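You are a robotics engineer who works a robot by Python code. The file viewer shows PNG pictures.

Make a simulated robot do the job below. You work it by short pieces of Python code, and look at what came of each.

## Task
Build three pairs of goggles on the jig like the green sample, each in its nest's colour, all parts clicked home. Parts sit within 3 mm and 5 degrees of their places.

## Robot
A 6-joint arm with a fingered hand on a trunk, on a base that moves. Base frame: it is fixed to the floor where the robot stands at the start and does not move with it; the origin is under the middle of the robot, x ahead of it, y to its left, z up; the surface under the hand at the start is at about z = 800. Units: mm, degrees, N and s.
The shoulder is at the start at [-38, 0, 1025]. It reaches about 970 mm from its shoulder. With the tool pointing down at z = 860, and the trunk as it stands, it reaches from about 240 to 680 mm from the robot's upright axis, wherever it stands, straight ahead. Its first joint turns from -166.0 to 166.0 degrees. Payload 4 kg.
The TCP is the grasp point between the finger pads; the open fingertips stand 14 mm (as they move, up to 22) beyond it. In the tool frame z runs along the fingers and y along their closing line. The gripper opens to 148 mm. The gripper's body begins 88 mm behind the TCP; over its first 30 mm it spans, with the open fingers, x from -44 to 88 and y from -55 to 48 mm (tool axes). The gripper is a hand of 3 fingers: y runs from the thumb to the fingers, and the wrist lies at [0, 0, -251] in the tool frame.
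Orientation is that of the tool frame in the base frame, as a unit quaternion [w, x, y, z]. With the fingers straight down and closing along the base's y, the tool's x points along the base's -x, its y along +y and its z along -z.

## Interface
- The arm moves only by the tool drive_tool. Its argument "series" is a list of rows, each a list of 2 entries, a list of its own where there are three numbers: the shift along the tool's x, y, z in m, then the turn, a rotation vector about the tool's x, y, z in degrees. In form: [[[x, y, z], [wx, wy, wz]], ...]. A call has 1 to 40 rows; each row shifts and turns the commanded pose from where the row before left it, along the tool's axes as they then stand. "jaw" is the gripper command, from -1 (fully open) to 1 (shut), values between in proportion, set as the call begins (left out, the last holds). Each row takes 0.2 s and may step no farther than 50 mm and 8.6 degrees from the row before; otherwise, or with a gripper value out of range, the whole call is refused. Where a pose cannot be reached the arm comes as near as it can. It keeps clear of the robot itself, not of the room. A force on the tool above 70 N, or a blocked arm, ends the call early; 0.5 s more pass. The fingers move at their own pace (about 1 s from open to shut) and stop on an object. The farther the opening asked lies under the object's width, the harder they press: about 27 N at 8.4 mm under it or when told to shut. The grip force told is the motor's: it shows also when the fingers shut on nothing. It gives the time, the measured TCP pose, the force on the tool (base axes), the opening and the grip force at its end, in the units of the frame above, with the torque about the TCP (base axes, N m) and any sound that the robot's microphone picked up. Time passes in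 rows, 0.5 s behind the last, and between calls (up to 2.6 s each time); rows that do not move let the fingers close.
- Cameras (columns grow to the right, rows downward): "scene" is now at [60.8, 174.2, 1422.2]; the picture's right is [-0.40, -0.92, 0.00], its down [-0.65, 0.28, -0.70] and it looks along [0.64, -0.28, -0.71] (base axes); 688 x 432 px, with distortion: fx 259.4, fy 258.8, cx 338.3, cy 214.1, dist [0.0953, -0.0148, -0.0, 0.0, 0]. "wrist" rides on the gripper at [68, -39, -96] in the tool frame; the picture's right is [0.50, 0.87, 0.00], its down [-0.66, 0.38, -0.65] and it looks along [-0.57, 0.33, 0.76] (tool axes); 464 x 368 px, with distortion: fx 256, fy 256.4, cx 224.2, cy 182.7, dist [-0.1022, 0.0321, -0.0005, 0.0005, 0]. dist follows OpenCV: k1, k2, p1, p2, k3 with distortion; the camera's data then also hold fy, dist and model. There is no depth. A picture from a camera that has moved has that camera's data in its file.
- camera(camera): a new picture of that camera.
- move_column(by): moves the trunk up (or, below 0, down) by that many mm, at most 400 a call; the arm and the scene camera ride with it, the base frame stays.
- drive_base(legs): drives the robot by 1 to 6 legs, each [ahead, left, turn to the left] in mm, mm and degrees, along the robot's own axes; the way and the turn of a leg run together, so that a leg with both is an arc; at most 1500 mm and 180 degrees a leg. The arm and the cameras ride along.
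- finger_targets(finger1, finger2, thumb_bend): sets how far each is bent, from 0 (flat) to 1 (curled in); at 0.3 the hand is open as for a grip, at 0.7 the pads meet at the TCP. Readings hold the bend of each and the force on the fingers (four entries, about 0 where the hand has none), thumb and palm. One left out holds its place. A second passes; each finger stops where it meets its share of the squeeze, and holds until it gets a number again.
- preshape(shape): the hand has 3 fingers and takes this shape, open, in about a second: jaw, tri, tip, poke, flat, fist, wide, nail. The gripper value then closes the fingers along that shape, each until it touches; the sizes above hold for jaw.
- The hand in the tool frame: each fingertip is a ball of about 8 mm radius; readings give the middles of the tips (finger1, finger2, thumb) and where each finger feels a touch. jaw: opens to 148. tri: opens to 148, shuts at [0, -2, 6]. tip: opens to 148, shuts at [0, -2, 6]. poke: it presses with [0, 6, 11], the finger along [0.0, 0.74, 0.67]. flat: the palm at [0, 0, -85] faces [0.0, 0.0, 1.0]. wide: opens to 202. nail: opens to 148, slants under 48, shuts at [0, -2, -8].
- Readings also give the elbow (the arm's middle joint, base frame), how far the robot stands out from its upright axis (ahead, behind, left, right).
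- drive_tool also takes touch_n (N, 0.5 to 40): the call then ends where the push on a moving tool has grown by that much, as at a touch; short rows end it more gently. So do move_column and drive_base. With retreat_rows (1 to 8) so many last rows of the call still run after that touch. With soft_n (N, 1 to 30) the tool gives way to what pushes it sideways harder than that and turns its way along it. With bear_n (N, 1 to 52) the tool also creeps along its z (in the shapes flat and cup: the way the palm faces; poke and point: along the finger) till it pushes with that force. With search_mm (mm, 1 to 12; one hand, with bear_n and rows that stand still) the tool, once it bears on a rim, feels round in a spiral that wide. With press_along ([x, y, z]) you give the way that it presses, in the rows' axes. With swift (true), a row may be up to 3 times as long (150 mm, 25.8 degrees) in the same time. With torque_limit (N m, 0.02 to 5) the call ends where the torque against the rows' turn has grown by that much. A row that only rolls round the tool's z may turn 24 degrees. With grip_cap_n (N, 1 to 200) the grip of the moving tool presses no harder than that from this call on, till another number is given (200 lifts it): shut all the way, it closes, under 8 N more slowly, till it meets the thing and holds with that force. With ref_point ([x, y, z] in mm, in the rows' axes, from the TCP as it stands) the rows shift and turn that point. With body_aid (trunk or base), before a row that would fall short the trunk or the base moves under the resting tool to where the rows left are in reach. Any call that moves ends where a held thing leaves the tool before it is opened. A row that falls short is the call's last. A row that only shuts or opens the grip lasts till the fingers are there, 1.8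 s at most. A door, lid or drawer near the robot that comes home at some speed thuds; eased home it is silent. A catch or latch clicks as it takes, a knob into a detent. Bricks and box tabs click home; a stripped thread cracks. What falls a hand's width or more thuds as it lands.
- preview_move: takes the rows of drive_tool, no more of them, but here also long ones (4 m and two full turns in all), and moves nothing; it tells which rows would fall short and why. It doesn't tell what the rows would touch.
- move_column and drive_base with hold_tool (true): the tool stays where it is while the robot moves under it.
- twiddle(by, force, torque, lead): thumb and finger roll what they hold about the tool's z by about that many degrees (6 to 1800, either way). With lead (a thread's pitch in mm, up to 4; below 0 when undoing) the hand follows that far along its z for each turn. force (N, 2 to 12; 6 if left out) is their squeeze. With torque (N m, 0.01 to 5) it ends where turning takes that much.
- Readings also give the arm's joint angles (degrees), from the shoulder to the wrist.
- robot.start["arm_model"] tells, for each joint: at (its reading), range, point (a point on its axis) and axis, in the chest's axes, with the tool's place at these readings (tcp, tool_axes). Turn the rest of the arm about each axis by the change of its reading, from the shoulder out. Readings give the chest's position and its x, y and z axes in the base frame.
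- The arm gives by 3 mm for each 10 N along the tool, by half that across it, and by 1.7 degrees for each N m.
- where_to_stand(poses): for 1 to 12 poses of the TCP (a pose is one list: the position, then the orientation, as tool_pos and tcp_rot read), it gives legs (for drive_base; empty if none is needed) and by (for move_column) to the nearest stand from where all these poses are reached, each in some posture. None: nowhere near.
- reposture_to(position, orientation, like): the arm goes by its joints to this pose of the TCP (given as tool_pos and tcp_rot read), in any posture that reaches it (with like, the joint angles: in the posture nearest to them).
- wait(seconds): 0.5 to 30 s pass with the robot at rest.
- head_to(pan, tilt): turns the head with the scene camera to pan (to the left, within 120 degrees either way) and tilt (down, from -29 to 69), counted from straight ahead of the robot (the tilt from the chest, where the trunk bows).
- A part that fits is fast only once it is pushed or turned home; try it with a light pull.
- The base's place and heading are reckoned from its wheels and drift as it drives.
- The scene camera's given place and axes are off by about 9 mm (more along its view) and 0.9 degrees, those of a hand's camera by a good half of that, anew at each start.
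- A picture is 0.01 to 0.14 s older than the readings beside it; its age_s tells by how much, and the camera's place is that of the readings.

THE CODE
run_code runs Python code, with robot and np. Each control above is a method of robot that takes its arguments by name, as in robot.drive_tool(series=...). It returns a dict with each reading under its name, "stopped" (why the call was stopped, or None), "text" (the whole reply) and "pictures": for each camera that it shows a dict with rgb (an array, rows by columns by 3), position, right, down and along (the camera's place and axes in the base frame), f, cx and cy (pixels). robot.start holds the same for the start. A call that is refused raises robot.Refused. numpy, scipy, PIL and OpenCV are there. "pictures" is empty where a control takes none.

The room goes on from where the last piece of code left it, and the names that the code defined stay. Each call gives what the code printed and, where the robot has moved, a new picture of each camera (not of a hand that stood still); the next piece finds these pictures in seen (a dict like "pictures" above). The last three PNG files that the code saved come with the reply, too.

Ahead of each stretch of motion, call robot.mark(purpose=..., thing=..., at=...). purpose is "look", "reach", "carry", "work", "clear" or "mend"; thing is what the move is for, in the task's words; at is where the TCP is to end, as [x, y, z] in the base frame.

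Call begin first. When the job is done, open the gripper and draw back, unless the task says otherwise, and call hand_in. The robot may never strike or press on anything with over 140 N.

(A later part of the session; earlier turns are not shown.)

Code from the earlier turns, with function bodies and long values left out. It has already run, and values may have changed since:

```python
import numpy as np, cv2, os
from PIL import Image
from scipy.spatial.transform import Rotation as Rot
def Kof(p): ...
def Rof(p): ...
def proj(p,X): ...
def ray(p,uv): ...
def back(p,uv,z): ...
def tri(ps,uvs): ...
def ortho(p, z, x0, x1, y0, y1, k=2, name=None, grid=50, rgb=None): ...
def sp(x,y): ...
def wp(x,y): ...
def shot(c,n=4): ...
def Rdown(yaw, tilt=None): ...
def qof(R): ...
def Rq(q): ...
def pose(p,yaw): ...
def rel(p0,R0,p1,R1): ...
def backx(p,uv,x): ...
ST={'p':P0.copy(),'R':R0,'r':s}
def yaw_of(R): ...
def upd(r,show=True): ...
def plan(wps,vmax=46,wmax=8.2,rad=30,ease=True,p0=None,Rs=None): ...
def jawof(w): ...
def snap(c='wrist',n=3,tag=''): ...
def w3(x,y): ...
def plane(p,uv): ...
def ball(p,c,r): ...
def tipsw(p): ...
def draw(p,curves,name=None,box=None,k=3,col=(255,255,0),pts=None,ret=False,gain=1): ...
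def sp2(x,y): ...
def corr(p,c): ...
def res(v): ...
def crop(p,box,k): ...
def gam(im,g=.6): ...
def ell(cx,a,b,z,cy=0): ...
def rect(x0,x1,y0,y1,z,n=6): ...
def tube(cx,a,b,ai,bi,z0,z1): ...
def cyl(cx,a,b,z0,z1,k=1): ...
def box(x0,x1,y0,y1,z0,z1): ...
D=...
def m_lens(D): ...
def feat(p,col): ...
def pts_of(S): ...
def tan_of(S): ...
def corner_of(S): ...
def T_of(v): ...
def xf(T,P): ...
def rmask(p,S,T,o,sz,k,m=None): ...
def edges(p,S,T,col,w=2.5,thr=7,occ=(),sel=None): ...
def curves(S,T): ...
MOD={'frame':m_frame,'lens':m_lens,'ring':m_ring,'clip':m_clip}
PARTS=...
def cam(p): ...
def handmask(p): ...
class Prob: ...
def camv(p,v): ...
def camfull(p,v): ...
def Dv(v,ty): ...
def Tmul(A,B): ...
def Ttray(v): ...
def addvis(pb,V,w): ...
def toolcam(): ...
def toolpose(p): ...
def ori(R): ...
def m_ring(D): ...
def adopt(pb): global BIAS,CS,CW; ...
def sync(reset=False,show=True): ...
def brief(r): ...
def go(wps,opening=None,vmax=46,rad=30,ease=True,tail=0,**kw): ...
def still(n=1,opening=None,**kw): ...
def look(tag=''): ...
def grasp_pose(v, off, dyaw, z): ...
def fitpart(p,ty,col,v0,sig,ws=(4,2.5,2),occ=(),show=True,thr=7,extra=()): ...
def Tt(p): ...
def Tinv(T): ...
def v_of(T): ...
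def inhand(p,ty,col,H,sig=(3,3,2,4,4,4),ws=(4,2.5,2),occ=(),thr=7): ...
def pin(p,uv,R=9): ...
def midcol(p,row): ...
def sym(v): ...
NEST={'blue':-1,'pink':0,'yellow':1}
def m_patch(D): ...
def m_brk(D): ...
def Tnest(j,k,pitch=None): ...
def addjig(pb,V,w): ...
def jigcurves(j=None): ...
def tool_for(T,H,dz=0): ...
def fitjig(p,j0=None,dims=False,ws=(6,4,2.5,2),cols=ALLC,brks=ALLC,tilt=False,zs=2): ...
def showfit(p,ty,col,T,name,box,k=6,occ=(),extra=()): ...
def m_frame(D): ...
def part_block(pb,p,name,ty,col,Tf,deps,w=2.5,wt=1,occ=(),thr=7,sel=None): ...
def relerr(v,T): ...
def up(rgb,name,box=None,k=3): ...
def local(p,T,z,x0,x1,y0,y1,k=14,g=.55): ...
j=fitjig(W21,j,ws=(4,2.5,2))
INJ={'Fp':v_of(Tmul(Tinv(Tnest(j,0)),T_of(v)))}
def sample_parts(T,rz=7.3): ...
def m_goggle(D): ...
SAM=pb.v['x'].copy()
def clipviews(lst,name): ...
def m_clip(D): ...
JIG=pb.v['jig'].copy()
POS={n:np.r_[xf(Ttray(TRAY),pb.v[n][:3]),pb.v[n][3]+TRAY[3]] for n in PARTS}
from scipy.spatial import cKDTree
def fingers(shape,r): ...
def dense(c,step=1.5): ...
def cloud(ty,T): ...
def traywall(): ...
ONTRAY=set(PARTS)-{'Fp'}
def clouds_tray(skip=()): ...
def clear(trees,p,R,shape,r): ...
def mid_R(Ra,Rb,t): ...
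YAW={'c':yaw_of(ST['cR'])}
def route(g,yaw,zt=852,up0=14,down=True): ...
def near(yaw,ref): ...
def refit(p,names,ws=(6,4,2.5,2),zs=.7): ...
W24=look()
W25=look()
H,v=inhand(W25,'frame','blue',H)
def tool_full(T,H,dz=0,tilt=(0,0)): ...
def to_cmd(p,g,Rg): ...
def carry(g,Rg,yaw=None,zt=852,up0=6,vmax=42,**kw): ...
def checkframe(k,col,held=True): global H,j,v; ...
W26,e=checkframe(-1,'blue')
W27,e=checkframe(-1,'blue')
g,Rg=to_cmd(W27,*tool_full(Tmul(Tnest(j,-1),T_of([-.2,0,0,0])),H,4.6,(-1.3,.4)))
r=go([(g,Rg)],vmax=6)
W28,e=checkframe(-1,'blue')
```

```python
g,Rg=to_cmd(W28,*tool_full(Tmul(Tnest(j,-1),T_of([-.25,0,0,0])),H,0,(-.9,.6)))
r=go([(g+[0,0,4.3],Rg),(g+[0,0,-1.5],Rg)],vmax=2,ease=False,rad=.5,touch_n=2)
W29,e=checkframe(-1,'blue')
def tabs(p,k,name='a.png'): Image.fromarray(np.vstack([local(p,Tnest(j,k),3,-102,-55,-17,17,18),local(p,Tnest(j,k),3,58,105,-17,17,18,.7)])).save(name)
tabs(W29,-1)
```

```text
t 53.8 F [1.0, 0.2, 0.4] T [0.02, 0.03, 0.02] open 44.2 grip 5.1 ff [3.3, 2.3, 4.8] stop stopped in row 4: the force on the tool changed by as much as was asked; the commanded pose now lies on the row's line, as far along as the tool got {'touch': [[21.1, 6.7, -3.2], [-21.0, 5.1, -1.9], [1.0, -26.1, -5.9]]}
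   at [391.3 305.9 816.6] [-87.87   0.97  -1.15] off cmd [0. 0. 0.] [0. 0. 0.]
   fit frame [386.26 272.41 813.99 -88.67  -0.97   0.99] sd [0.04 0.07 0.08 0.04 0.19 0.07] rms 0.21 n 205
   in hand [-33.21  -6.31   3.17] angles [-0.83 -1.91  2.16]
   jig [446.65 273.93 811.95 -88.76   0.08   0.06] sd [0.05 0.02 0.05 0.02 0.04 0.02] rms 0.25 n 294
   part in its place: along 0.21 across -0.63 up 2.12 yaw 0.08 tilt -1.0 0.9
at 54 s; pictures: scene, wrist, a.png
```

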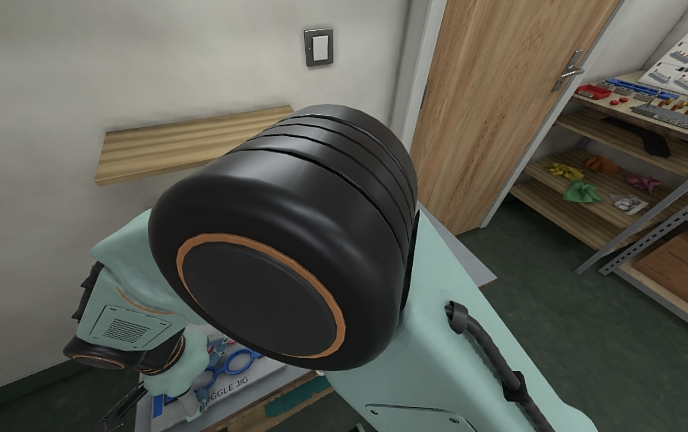

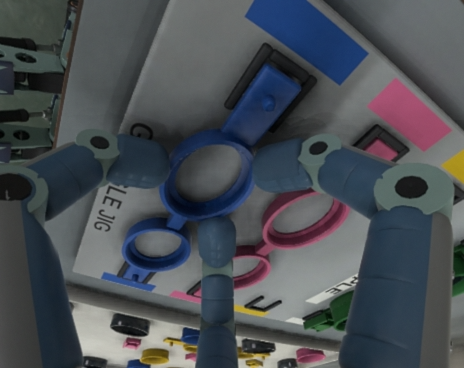

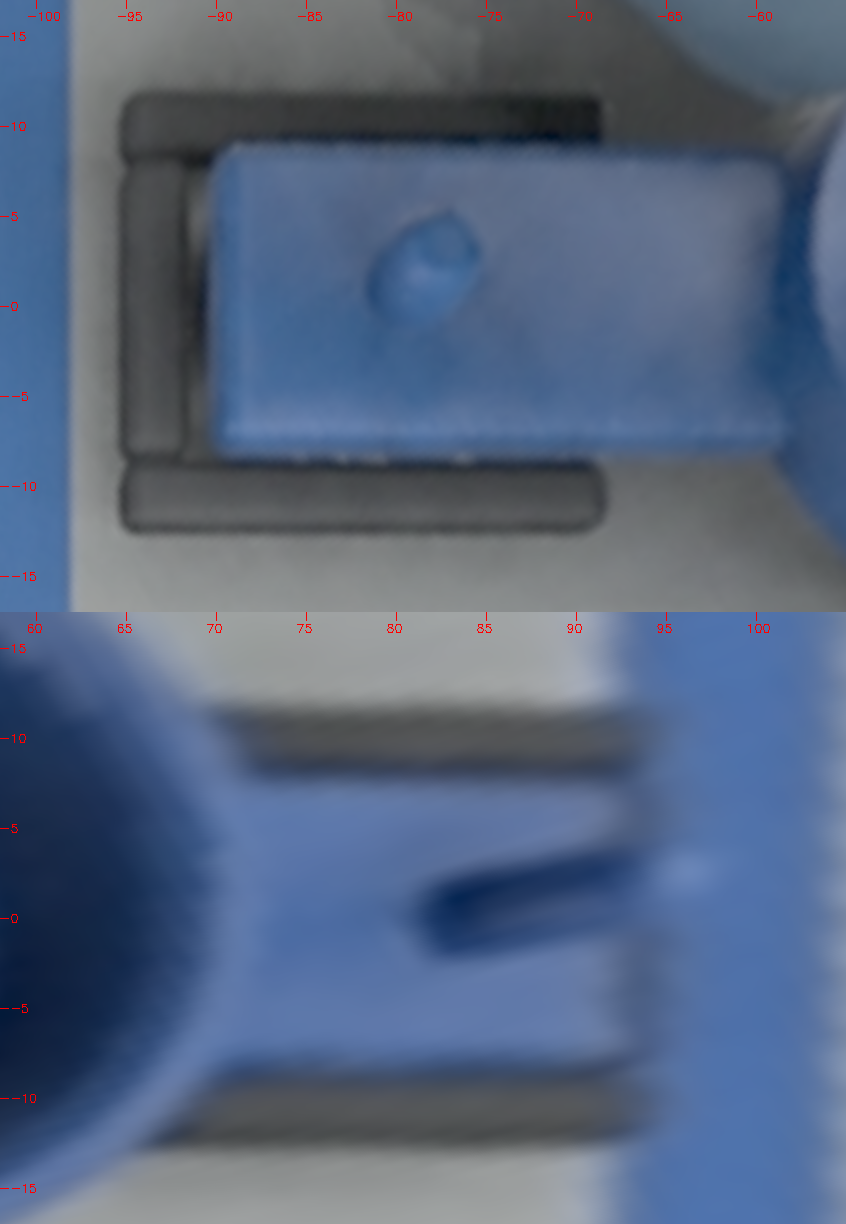

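```python
Tn=Tnest(j,-1);c=ST['c']+Tn[1]@np.array([-.4,.8,0])
r=go([(c,ST['cR']),(c+[0,0,-2.2],ST['cR'])],vmax=1.2,ease=False,rad=.2)
W30,e=checkframe(-1,'blue')
if abs(e[4])<3 and e[2]-90*np.radians(-e[5])<2.2:
    robot.mark(purpose='clear',thing='blue frame',at=list(ST['c']+[0,0,40]))
    r=go([(ST['c']+[0,0,1],ST['cR'])],opening=50,grip_cap_n=200,tail=1)
    W31,e=checkframe(-1,'blue',False);tabs(W31,-1)
else: tabs(W30,-1)
```

```text
t 54.6 F [0.1, 0.4, 3.2] T [0.02, 0.03, 0.02] open 44.2 grip 5.3 ff [3.3, 2.9, 5.7] stop None {'touch': [[20.8, 6.4, -3.2], [-21.0, 6.0, -2.0], [1.0, -25.9, -6.5]]}
   at [391.  307.9 815.2] [-87.84   0.92  -1.06] off cmd [-1.   1.5  0.9] [ 0.03 -0.05  0.09]
   fit frame [385.85 274.31 813.29 -88.66  -2.72   0.91] sd [0.04 0.07 0.08 0.05 0.18 0.07] rms 0.24 n 209
   in hand [-33.28  -6.48   2.49] angles [-0.85 -3.61  1.99]
   jig [446.06 275.26 811.2  -88.74   0.04   0.13] sd [0.05 0.02 0.05 0.02 0.04 0.02] rms 0.24 n 286
   part in its place: along -0.38 across -0.44 up 2.13 yaw 0.05 tilt -2.8 0.8
at 55 s; pictures: scene, wrist, a.png
```

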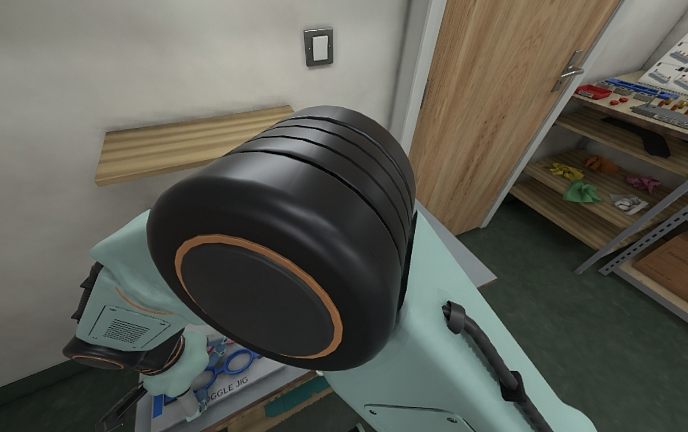

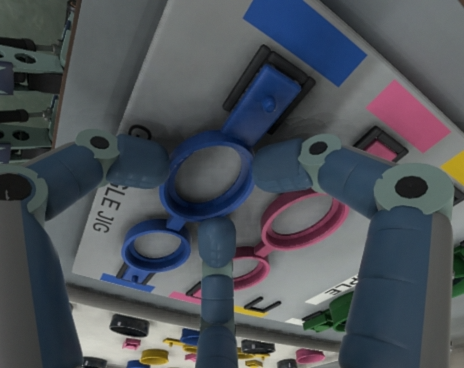

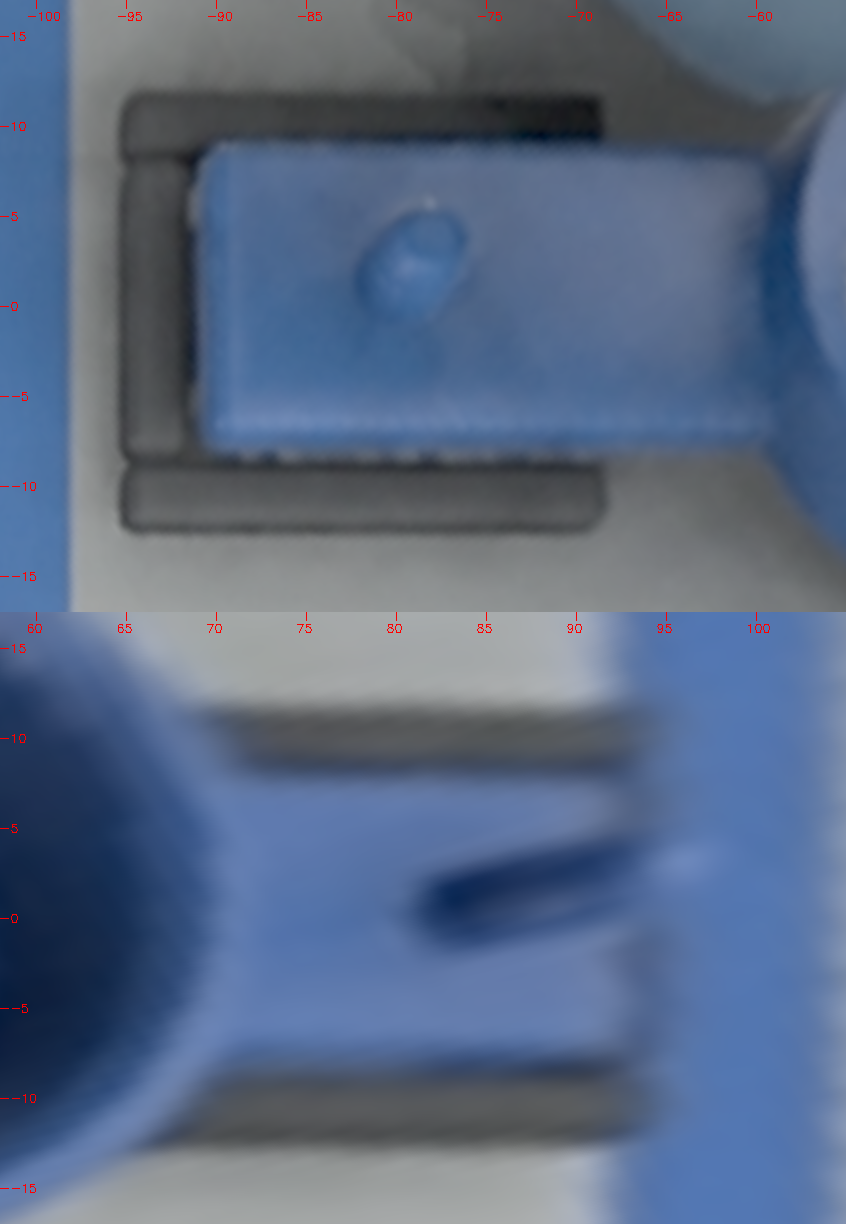

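```python
c=ST['c']+Tn[1]@np.array([0,1.1,0])
r=go([(c,ST['cR']),(c+[0,0,-.8],ST['cR'])],vmax=1.2,ease=False,rad=.2)
W30,e=checkframe(-1,'blue')
if e[2]+90*np.radians(e[5])<2.4:
    robot.mark(purpose='clear',thing='blue frame',at=list(ST['c']+[0,0,40]))
    r=go([(ST['c']+[0,0,1],ST['cR'])],opening=50,grip_cap_n=200,tail=1)
    W31,e=checkframe(-1,'blue',False);tabs(W31,-1)
else: tabs(W30,-1)
```

```text
t 55.1 F [-1.3, -1.4, 2.0] T [-0.01, 0.02, 0.0] open 44.2 grip 4.7 ff [2.7, 3.0, 5.5] stop None {'touch': [[20.8, 6.2, -3.2], [-20.5, 5.4, -3.0], [0.9, -27.0, -5.2]]}
   at [394.  308.4 814.2] [-87.82   0.92  -1.18] off cmd [0.8 2.1 0.6] [ 0.05 -0.05 -0.03]
   fit frame [388.56 274.21 812.08 -88.9    0.14  -0.18] sd [0.04 0.07 0.08 0.04 0.2  0.07] rms 0.20 n 209
   in hand [-33.89  -6.73   2.7 ] angles [-1.08 -0.76  1.02]
   jig [447.87 275.44 812.05 -88.72   0.03   0.08] sd [0.05 0.02 0.05 0.02 0.04 0.02] rms 0.24 n 287
   part in its place: along -0.10 across 0.46 up 0.05 yaw -0.19 tilt 0.1 -0.3
t 55.8 F [-1.3, 0.5, 0.2] T [-0.01, 0.01, 0.03] open 46.2 grip 0.1 ff [0.0, 0.0, 0.8] stop None {'touch': [None, None, [1.8, -27.8, -2.5]]}
   at [393.8 308.5 814.5] [-87.82   0.91  -1.13] off cmd [ 0.6  2.1 -0.1] [ 0.05 -0.06  0.02]
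   fit frame [388.5  274.08 812.06 -88.88   0.11  -0.19] sd [0.04 0.07 0.08 0.04 0.2  0.07] rms 0.24 n 211
   jig [447.75 275.33 812.07 -88.72   0.02   0.08] sd [0.05 0.02 0.05 0.02 0.04 0.02] rms 0.24 n 287
   part in its place: along -0.07 across 0.50 up 0.00 yaw -0.16 tilt 0.1 -0.3
at 56 s; pictures: scene, wrist, a.png
```

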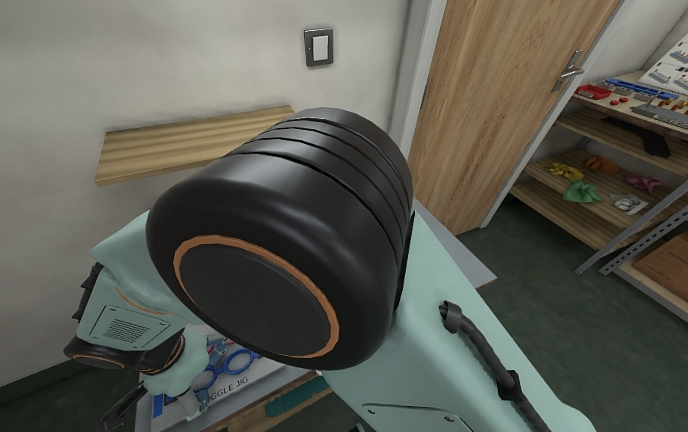

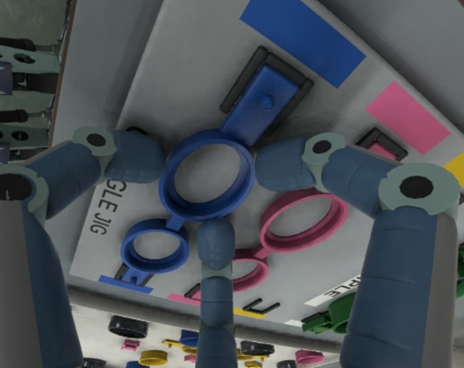

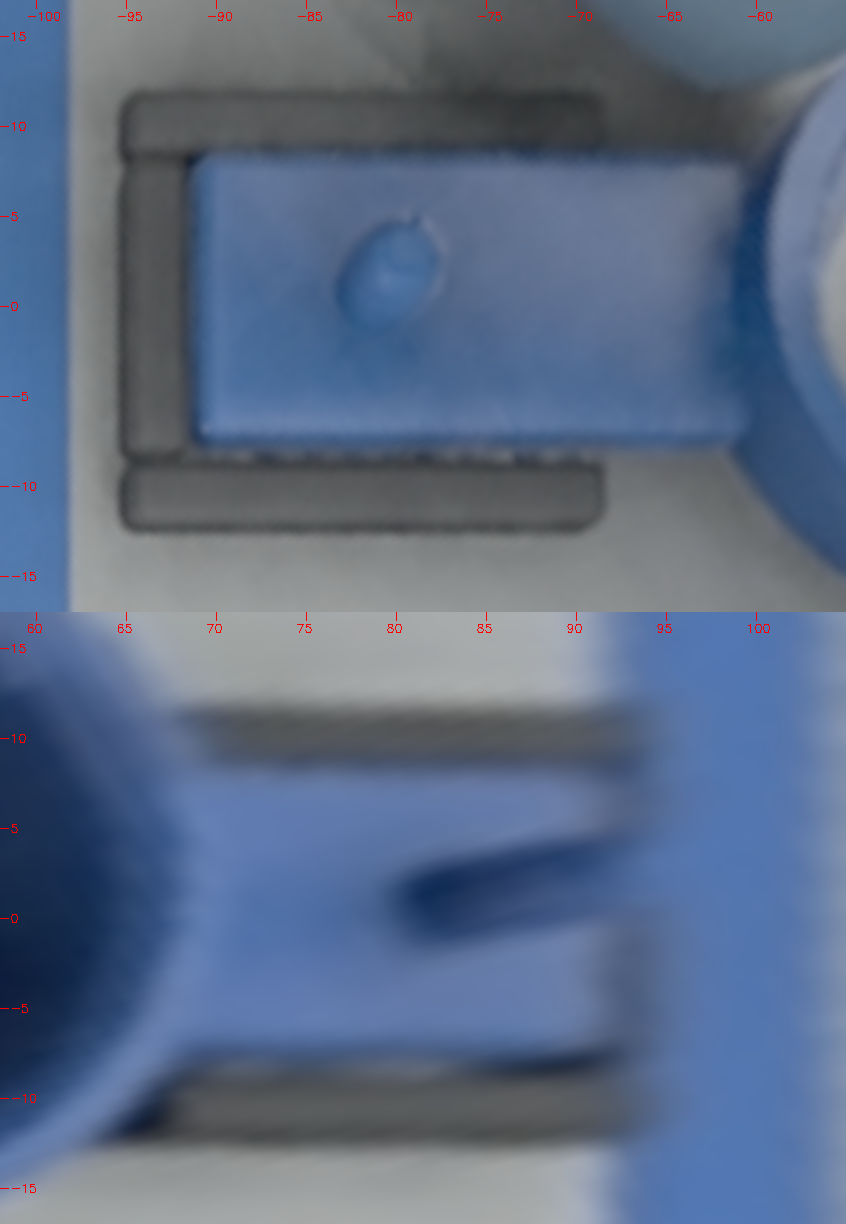

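```python
INJ['Fb']=e.copy();ONTRAY.discard('Fb')
def leave(g,yaw,opening,zt=852,side=(0,0),first=3,vmax=46,**kw):
    "ease up out of a grip, then on to g"
    c=ST['c']+ST['cR'].apply([side[0],side[1],0])+[0,0,first]
    pre=[rel(ST['c'],ST['cR'],ST['c']*.6+c*.4,ST['cR']),rel(ST['c']*.6+c*.4,ST['cR'],c,ST['cR'])]
    ST['c']=c;w=route(g,yaw,zt,16);rows=pre+plan(w,vmax=vmax,rad=25,p0=c,Rs=ST['cR'])
    r=robot.drive_tool(series=rows,jaw=jawof(opening),grip_cap_n=200,**kw);upd(r,False);brief(r);ST['c'],ST['cR']=np.array(w[-1][0],float),w[-1][1];sync(bool(r['stopped']));return r
g,Rg=grasp_pose(POS['Fy'],(-34,-3),0,829)
robot.mark(purpose='reach',thing='yellow frame',at=[g[0],g[1],806])
r=leave(g,yaw_of(Rg),50,side=(0,-1))
W32=look();v=fitpart(W32,'frame','yellow',POS['Fy'],[5,5,1,5],ws=(7,4,2.5,2))
refit(W32,['L3','B1','Cp2'])
POS['Fy']=v;g_,R_=grasp_pose(v,(-34,-3),0,v[2]+1.5);print(clear(clouds_tray(['Fy']),g_,R_,'nail',33))
S32=snap('scene')
draw(cam(W32),curves(m_frame(D),T_of(v))+[c for n in['L3','B1','Cp2'] for c in curves(MOD[PARTS[n][0]](D),T_of(POS[n]))],'a.png',col=(0,255,0))
```

```text
t 59.2 F [0.8, 0.5, -0.9] T [0.0, 0.01, 0.01] open 49.3 grip 0.0 ff [0.0, 0.0, 0.0] stop None 
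   at [544.1   8.6 827.9] [-0.25 -0.16  0.36] off cmd [-0.4 -0.6 -1.1] [-0.16 -0.16  0.36]
   fit frame [577.41   6.04 803.92   0.  ] sd [0.06 0.04 0.08 0.03] rms 0.30 n 280
L3   fit lens [602.27  65.   804.12  24.67] sd [0.5  0.52 0.52 1.46] rms 0.27 n 34
B1   fit ring [514.2   66.61 803.46  20.92] sd [0.07 0.16 0.19 0.53] rms 0.45 n 56
Cp2   fit clip [ 564.83  -51.41  804.26 -103.51] sd [0.49 0.22 0.69 0.67] rms 0.10 n 19
[(0.9, 'B1', 0), (2.3, 'L3', 1), (5.4, 'Cp2', 2)]
at 59 s; pictures: scene, wrist, a.png
```

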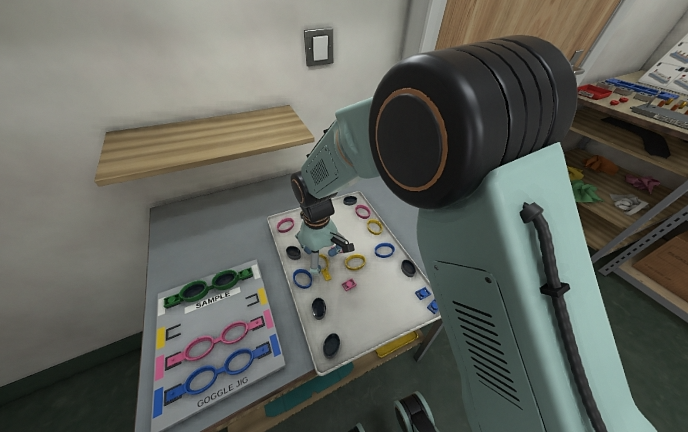

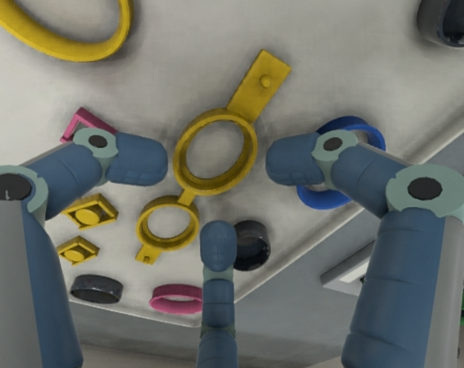

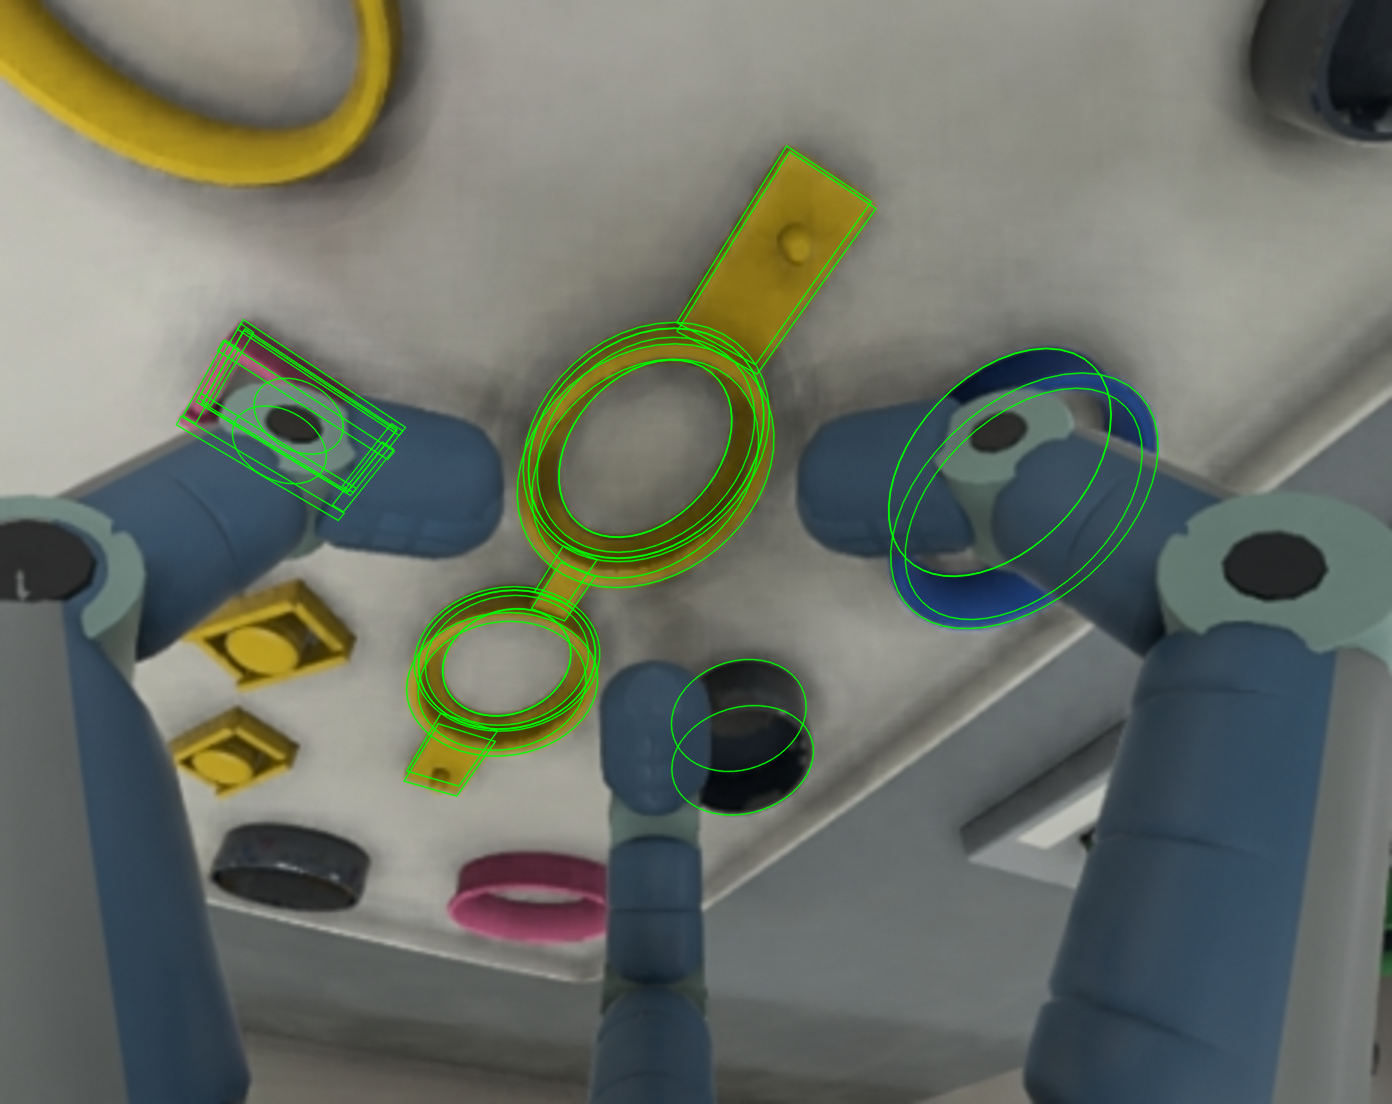

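```python
g,Rg=to_cmd(W32,*grasp_pose(v,(-34,-3.2),0,v[2]+0.8))
r=go([(g+[0,0,10],Rg),(g,Rg)],vmax=9,rad=4)
W33=look();v=fitpart(W33,'frame','yellow',v,[3,3,1,3]);H=Tmul(Tinv(Tt(W33)),T_of(v));print(H[0])
r=still(1,opening=0,grip_cap_n=5,bear_n=4);print(r['fingertips'])
W34=look();H,v=inhand(W34,'frame','yellow',Tmul(Tinv(Tt(W34)),T_of(v)),ws=(6,4,2.5,2))
if H[0][2]<1.6 and r['finger_force']>3:
    robot.mark(purpose='carry',thing='yellow frame',at=[510,308,815])
    r=go([(ST['c']+[0,0,20],ST['cR'])],vmax=8)
    W35=look();H,v=inhand(W35,'frame','yellow',H)
```

```text
t 60.4 F [0.8, 0.0, 1.1] T [0.06, 0.0, 0.0] open 49.2 grip 0.1 ff [0.4, 0.4, 0.1] stop None {'touch': [[26.1, 13.2, 0.6], [-25.4, 12.5, 1.0], None]}
   at [543.5  11.  804.3] [ 0.18 -0.06  0.2 ] off cmd [-0.3  1.1 -1.6] [ 0.02 -0.06  0.2 ]
   fit frame [578.01   6.79 803.83  -0.27] sd [0.05 0.04 0.06 0.03] rms 0.40 n 250
[-34.51946055  -4.26859732   0.39501002]
t 61.7 F [-0.7, 0.4, 5.5] T [0.01, 0.01, -0.01] open 45.3 grip 5.4 ff [3.8, 3.8, 4.0] stop None {'touch': [[21.2, 10.2, -6.0], [-21.0, 8.4, -6.9], [-0.2, -26.4, -6.9]]}
   at [543.7  11.6 802.8] [0.15 0.01 0.21] off cmd [0. 0. 0.] [0. 0. 0.]
[[25.0, 14.5, -8.9], [-22.9, 13.7, -8.9], [0.8, -29.9, -8.7]]
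   fit frame [577.9    7.92 804.26  -0.56   0.17  -0.26] sd [0.07 0.04 0.07 0.04 0.19 0.07] rms 0.30 n 247
   in hand [-34.18  -3.8   -1.5 ] angles [-0.71 -0.04 -0.25]
t 62.8 F [0.8, -0.3, 0.4] T [0.02, 0.0, 0.01] open 45.1 grip 4.7 ff [2.6, 2.8, 3.5] stop None {'touch': [[20.7, 8.6, -8.5], [-21.6, 8.8, -8.1], [0.5, -24.6, -8.1]]}
   at [541.9  10.4 820.6] [ 0.12 -0.06  0.18] off cmd [-1.8 -1.2 -2.1] [-0.03 -0.07 -0.03]
   fit frame [576.     6.18 821.29  -0.4   -0.76   0.01] sd [0.07 0.04 0.07 0.04 0.19 0.07] rms 0.31 n 248
   in hand [-34.07  -4.32  -0.69] angles [-0.52 -0.94 -0.05]
at 63 s; pictures: scene, wrist
```

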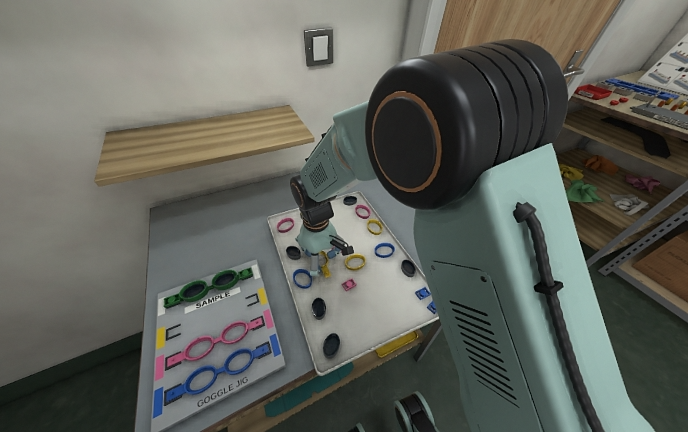

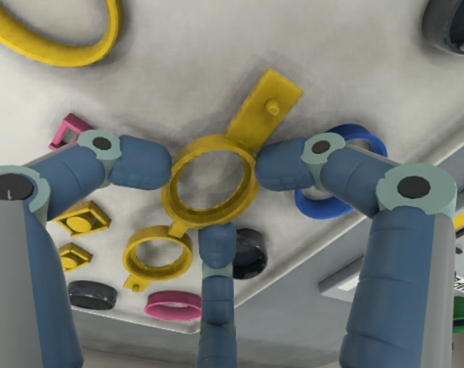

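```python
def place_T(name,j=None):
    j=JIG if j is None else j
    return Tmul(Tnest(j,NEST[PARTS[name][1]]),T_of(INJ[name][:4]*[1,1,0,1]))
def clouds_jig(j=None,skip=()):
    j=JIG if j is None else j;c={}
    for n in INJ:
        if n in skip: continue
        if n[0]=='F': c[n]=cloud('frame',place_T(n,j))
        else: c[n]=cloud(PARTS[n][0],Tmul(place_T(HOST[n][0],j),T_of(INJ[n][:4])))
    Ts=Tmul(T_of(j),T_of(SAM));c['sample']=np.vstack([cloud('goggle',Ts)]+[cloud('clip',Tmul(Ts,T_of([x,0,3,0]))) for x in(-80,80)])
    c['rails']=np.vstack([cloud('brk',Tnest(j,k)) for k in(-1,0,1)])
    return {k:cKDTree(v) for k,v in c.items()}
HOST={}
tr=clouds_jig()
for roll in(0,-4,-6,-8,-10):
  for pitch in(0,1):
    g_,R_=tool_full(Tnest(JIG,1),H,0,(roll,pitch));F=fingers('nail',[28,28,31]);P=g_+R_.apply(F[:,:3]);low=(P[:,2]-F[:,3]).min()
    Tf=Tmul((g_,R_.as_matrix()),H);fl=xf(Tf,pts_of(m_frame(D)))[:,2].min();dz=JIG[2]-min(low,fl)
    g_=g_+[0,0,dz];Tf=Tmul((g_,R_.as_matrix()),H)
    tz=(xf(Tf,np.array([[-90,7.8,0],[-90,-7.8,0],[90,7.8,0],[90,-7.8,0]]))[:,2]-JIG[2]).round(1)
    print(roll,pitch,'dz %.1f'%dz,'finger low %.1f'%(low+dz-JIG[2]),'tabs',tz,clear(tr,g_,R_,'nail',[28,28,31]),clear(tr,g_+[0,0,.5],R_,'nail',32.5)[:1])
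```

```text
0 0 dz 2.3 finger low 0.0 tabs [2.3 2.3 2.3 2.3] [(-3.8, 'Fp', 2), (3.8, 'rails', 0), (16.3, 'sample', 1)] [(-4.1, 'Fp', 2)]
0 1 dz 1.7 finger low 0.0 tabs [3.3 3.3 0.1 0.1] [(-3.8, 'Fp', 2), (4.2, 'rails', 0), (15.9, 'sample', 1)] [(-4.0, 'Fp', 2)]
-4 0 dz 2.9 finger low 0.0 tabs [2.3 3.4 2.3 3.4] [(-0.6, 'Fp', 2), (3.6, 'rails', 0), (13.9, 'sample', 1)] [(-0.9, 'Fp', 2)]
-4 1 dz 2.7 finger low 0.0 tabs [3.7 4.8 0.6 1.7] [(-0.2, 'Fp', 2), (4.2, 'rails', 0), (13.5, 'sample', 1)] [(-0.6, 'Fp', 2)]
-6 0 dz 3.5 finger low 0.0 tabs [2.7 4.3 2.7 4.3] [(1.3, 'Fp', 2), (3.7, 'rails', 0), (12.8, 'sample', 1)] [(1.0, 'Fp', 2)]
-6 1 dz 3.3 finger low 0.0 tabs [4.1 5.7 1.  2.6] [(1.6, 'Fp', 2), (4.4, 'rails', 0), (12.4, 'sample', 1)] [(1.4, 'Fp', 2)]
-8 0 dz 4.2 finger low 0.0 tabs [3.1 5.3 3.1 5.3] [(3.1, 'Fp', 2), (3.9, 'rails', 0), (11.7, 'sample', 1)] [(2.8, 'Fp', 2)]
-8 1 dz 4.0 finger low 0.0 tabs [4.5 6.7 1.4 3.5] [(3.5, 'Fp', 2), (4.5, 'rails', 0), (11.4, 'sample', 1)] [(3.2, 'Fp', 2)]
-10 0 dz 4.8 finger low 0.0 tabs [3.5 6.2 3.5 6.2] [(4.0, 'rails', 0), (5.0, 'Fp', 2), (10.7, 'sample', 1)] [(3.1, 'rails', 0)]
-10 1 dz 4.7 finger low 0.0 tabs [4.9 7.6 1.8 4.5] [(4.6, 'rails', 0), (5.4, 'Fp', 2), (10.3, 'sample', 1)] [(3.7, 'rails', 0)]
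at 63 s; pictures: none, as the robot has not moved
```

```python
TL=(-5.2,.7)
g,Rg=tool_full(Tnest(JIG,1),H,10,TL);print(g,ori(Rg))
r=carry(g,Rg,zt=858)
W36,e=checkframe(1,'yellow')
draw(cam(W36),jigcurves(j)+curves(m_frame(D),T_of(v)),'a.png',col=(0,255,0),gain=1.3)
```

```text
[509.34655491 309.93628646 821.60513732] [-88.26  -4.27   0.66]
t 65.9 F [0.3, 0.3, -0.1] T [0.03, 0.0, -0.01] open 44.8 grip 5.3 ff [2.6, 2.6, 4.0] stop None {'touch': [[20.8, 7.3, -8.2], [-21.0, 8.5, -8.0], [0.3, -24.8, -7.7]]}
   at [510.5 308.5 819.6] [-88.51  -4.2    0.57] off cmd [ 1.1 -1.4 -2. ] [-0.25  0.07 -0.09]
   fit frame [506.86 274.27 820.1  -88.91  -4.61   0.86] sd [0.04 0.07 0.07 0.04 0.19 0.07] rms 0.25 n 237
   in hand [-34.11  -4.5   -0.58] angles [-0.37 -0.42  0.21]
   jig [447.65 275.09 812.71 -88.74  -0.     0.11] sd [0.04 0.04 0.07 0.03 0.07 0.03] rms 0.18 n 168
   part in its place: along 2.11 across -0.59 up 7.40 yaw -0.21 tilt -4.6 0.8
at 66 s; pictures: scene, wrist, a.png
```

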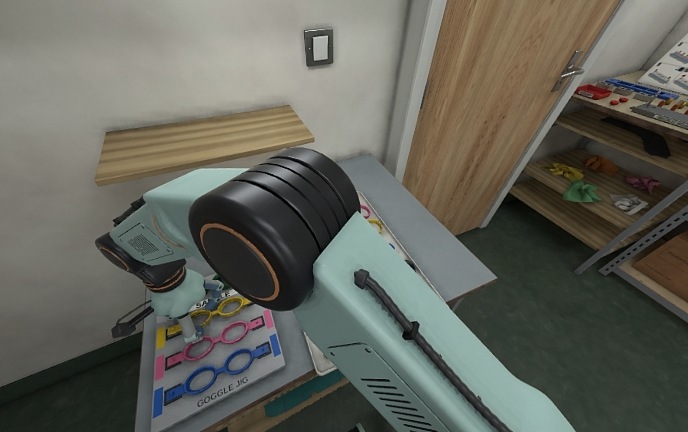

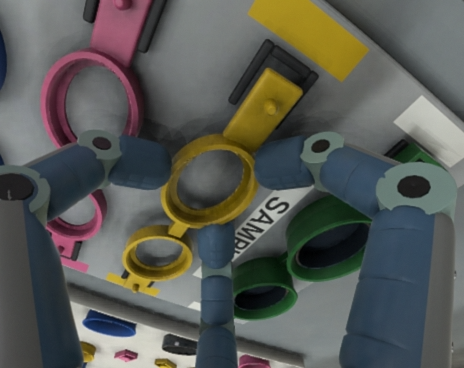

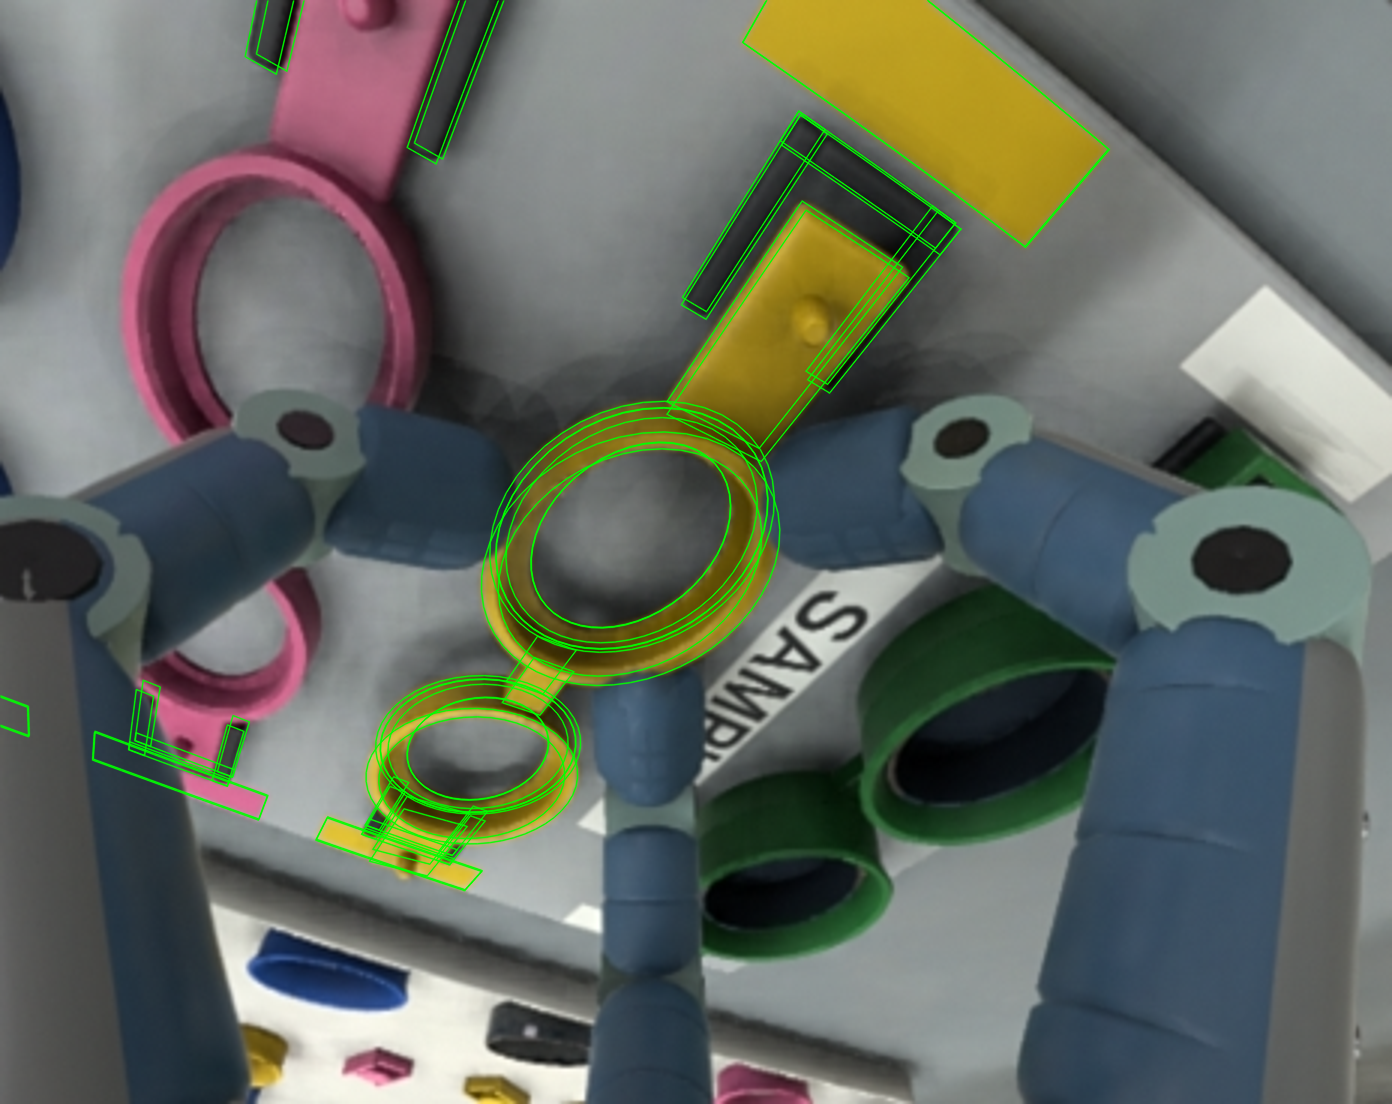

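```python
def nudge(p,e,j,k,tgt,H_tilt=None):
    "shift of the command that takes the held part from error e to tgt (along, across, up, yaw), turning about the part's origin"
    Tn=Tnest(j,k) if np.isscalar(k) else k
    d=Tn[1]@(np.array(tgt[:3],float)-e[:3]);Rz=Rot.from_euler('z',tgt[3]-e[3],degrees=True);arm=p['qR'].apply(H[0])
    return ST['c']+d+arm-Rz.apply(arm),Rz*ST['cR']
g,Rg=nudge(W36,e,j,1,[-.2,0,0,0])
r=go([(g+[0,0,6],Rg),(g+[0,0,1],Rg)],vmax=2,ease=False,rad=.5,touch_n=1.5)
W37,e=checkframe(1,'yellow');tabs(W37,1)
```

```text
t 67.6 F [0.4, 0.0, 0.7] T [0.03, 0.0, 0.0] open 44.8 grip 5.5 ff [2.9, 2.8, 4.4] stop stopped in row 4: the force on the tool changed by as much as was asked; the commanded pose now lies on the row's line, as far along as the tool got {'touch': [[22.0, 8.6, -8.3], [-21.2, 8.5, -8.2], [-0.1, -25.6, -8.1]]}
   at [509.5 311.8 815.5] [-88.5   -4.15   0.61] off cmd [0. 0. 0.] [0. 0. 0.]
   fit frame [506.   277.59 816.24 -88.87  -4.11   1.03] sd [0.03 0.07 0.07 0.04 0.19 0.07] rms 0.23 n 241
   in hand [-34.08  -4.48  -0.87] angles [-0.33  0.03  0.34]
   jig [446.35 275.17 813.69 -88.82  -0.     0.07] sd [0.04 0.03 0.07 0.02 0.07 0.03] rms 0.20 n 168
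   part in its place: along -1.20 across -0.08 up 2.54 yaw -0.09 tilt -4.1 1.0
at 68 s; pictures: scene, wrist, a.png
```

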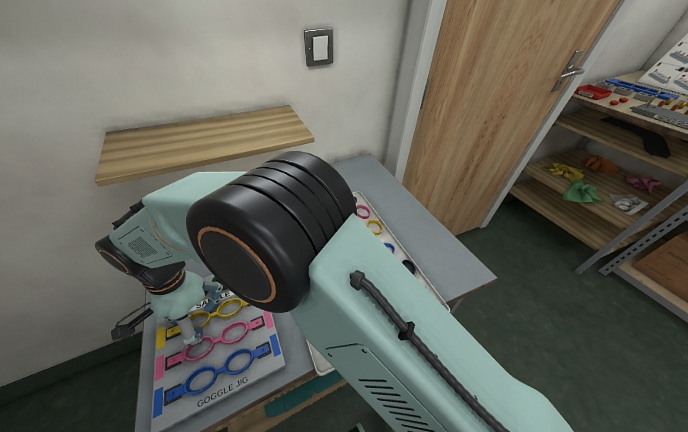

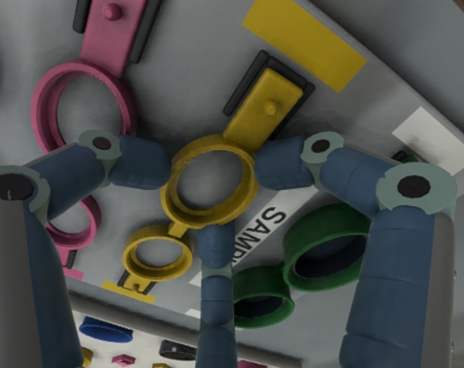

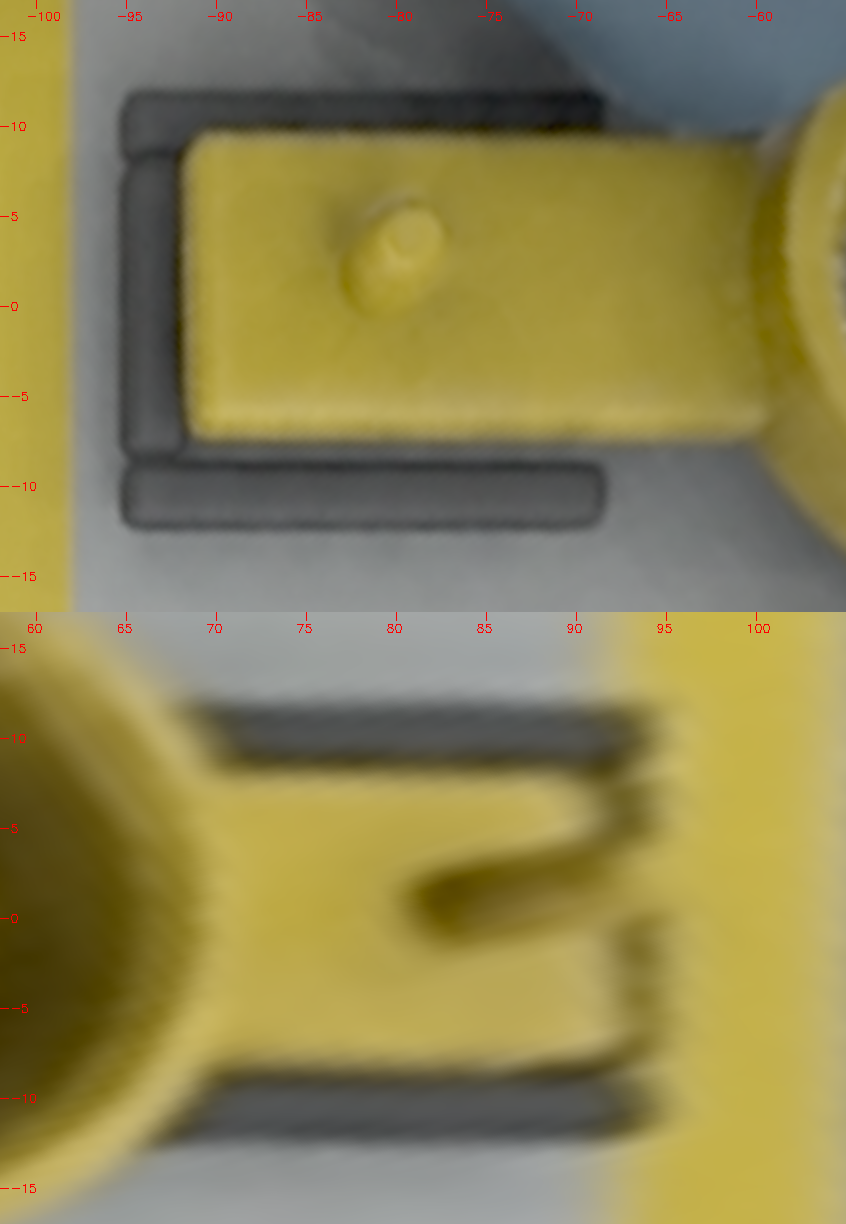

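```python
g,Rg=nudge(W37,e,j,1,[0.05,0,e[2],e[3]])
r=go([(g,Rg),(g+[0,0,-1.2],Rg)],vmax=1.3,ease=False,rad=.2)
W38,e=checkframe(1,'yellow')
if abs(e[0])<.55 and abs(e[1]-90*np.radians(e[3]))<.5:
    robot.mark(purpose='clear',thing='yellow frame',at=list(ST['c']+[0,0,40]))
    r=go([(ST['c']+[0,0,1],ST['cR'])],opening=49,grip_cap_n=200,tail=1)
    W38,e=checkframe(1,'yellow',False)
tabs(W38,1)
```

```text
t 68.3 F [-0.5, 0.1, 1.1] T [-0.02, 0.03, 0.03] open 44.8 grip 5.2 ff [2.7, 2.9, 4.4] stop None {'touch': [[20.8, 8.0, -7.8], [-21.6, 7.5, -7.9], [-0.6, -24.8, -7.6]]}
   at [509.6 310.  812.2] [-88.43  -4.24   0.64] off cmd [-0.1 -0.5 -2.1] [ 0.07 -0.09  0.03]
   fit frame [506.13 275.71 813.19 -88.68  -4.35   0.73] sd [0.03 0.07 0.07 0.04 0.19 0.07] rms 0.25 n 240
   in hand [-34.15  -4.44  -1.14] angles [-0.23 -0.13 -0.01]
   jig [446.75 274.22 811.03 -88.75  -0.02   0.09] sd [0.04 0.03 0.07 0.02 0.07 0.03] rms 0.22 n 165
   part in its place: along -0.20 across -0.37 up 2.19 yaw 0.04 tilt -4.3 0.6
t 69.0 F [0.4, 0.9, 1.4] T [0.0, 0.03, 0.01] open 46.6 grip 0.0 ff [0.2, 0.0, 0.9] stop None {'touch': [None, None, [-0.2, -37.4, -4.3]]}
   at [509.5 310.  812.5] [-88.43  -4.27   0.63] off cmd [-0.1 -0.6 -2.8] [ 0.07 -0.12  0.02]
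   fit frame [506.64 275.63 812.65 -88.61  -2.86   0.58] sd [0.03 0.07 0.07 0.04 0.2  0.07] rms 0.24 n 242
   jig [446.74 274.24 811.11 -88.76  -0.03   0.1 ] sd [0.04 0.03 0.07 0.02 0.06 0.03] rms 0.20 n 170
   part in its place: along -0.09 across 0.14 up 1.57 yaw 0.13 tilt -2.8 0.5
at 69 s; pictures: scene, wrist, a.png
```

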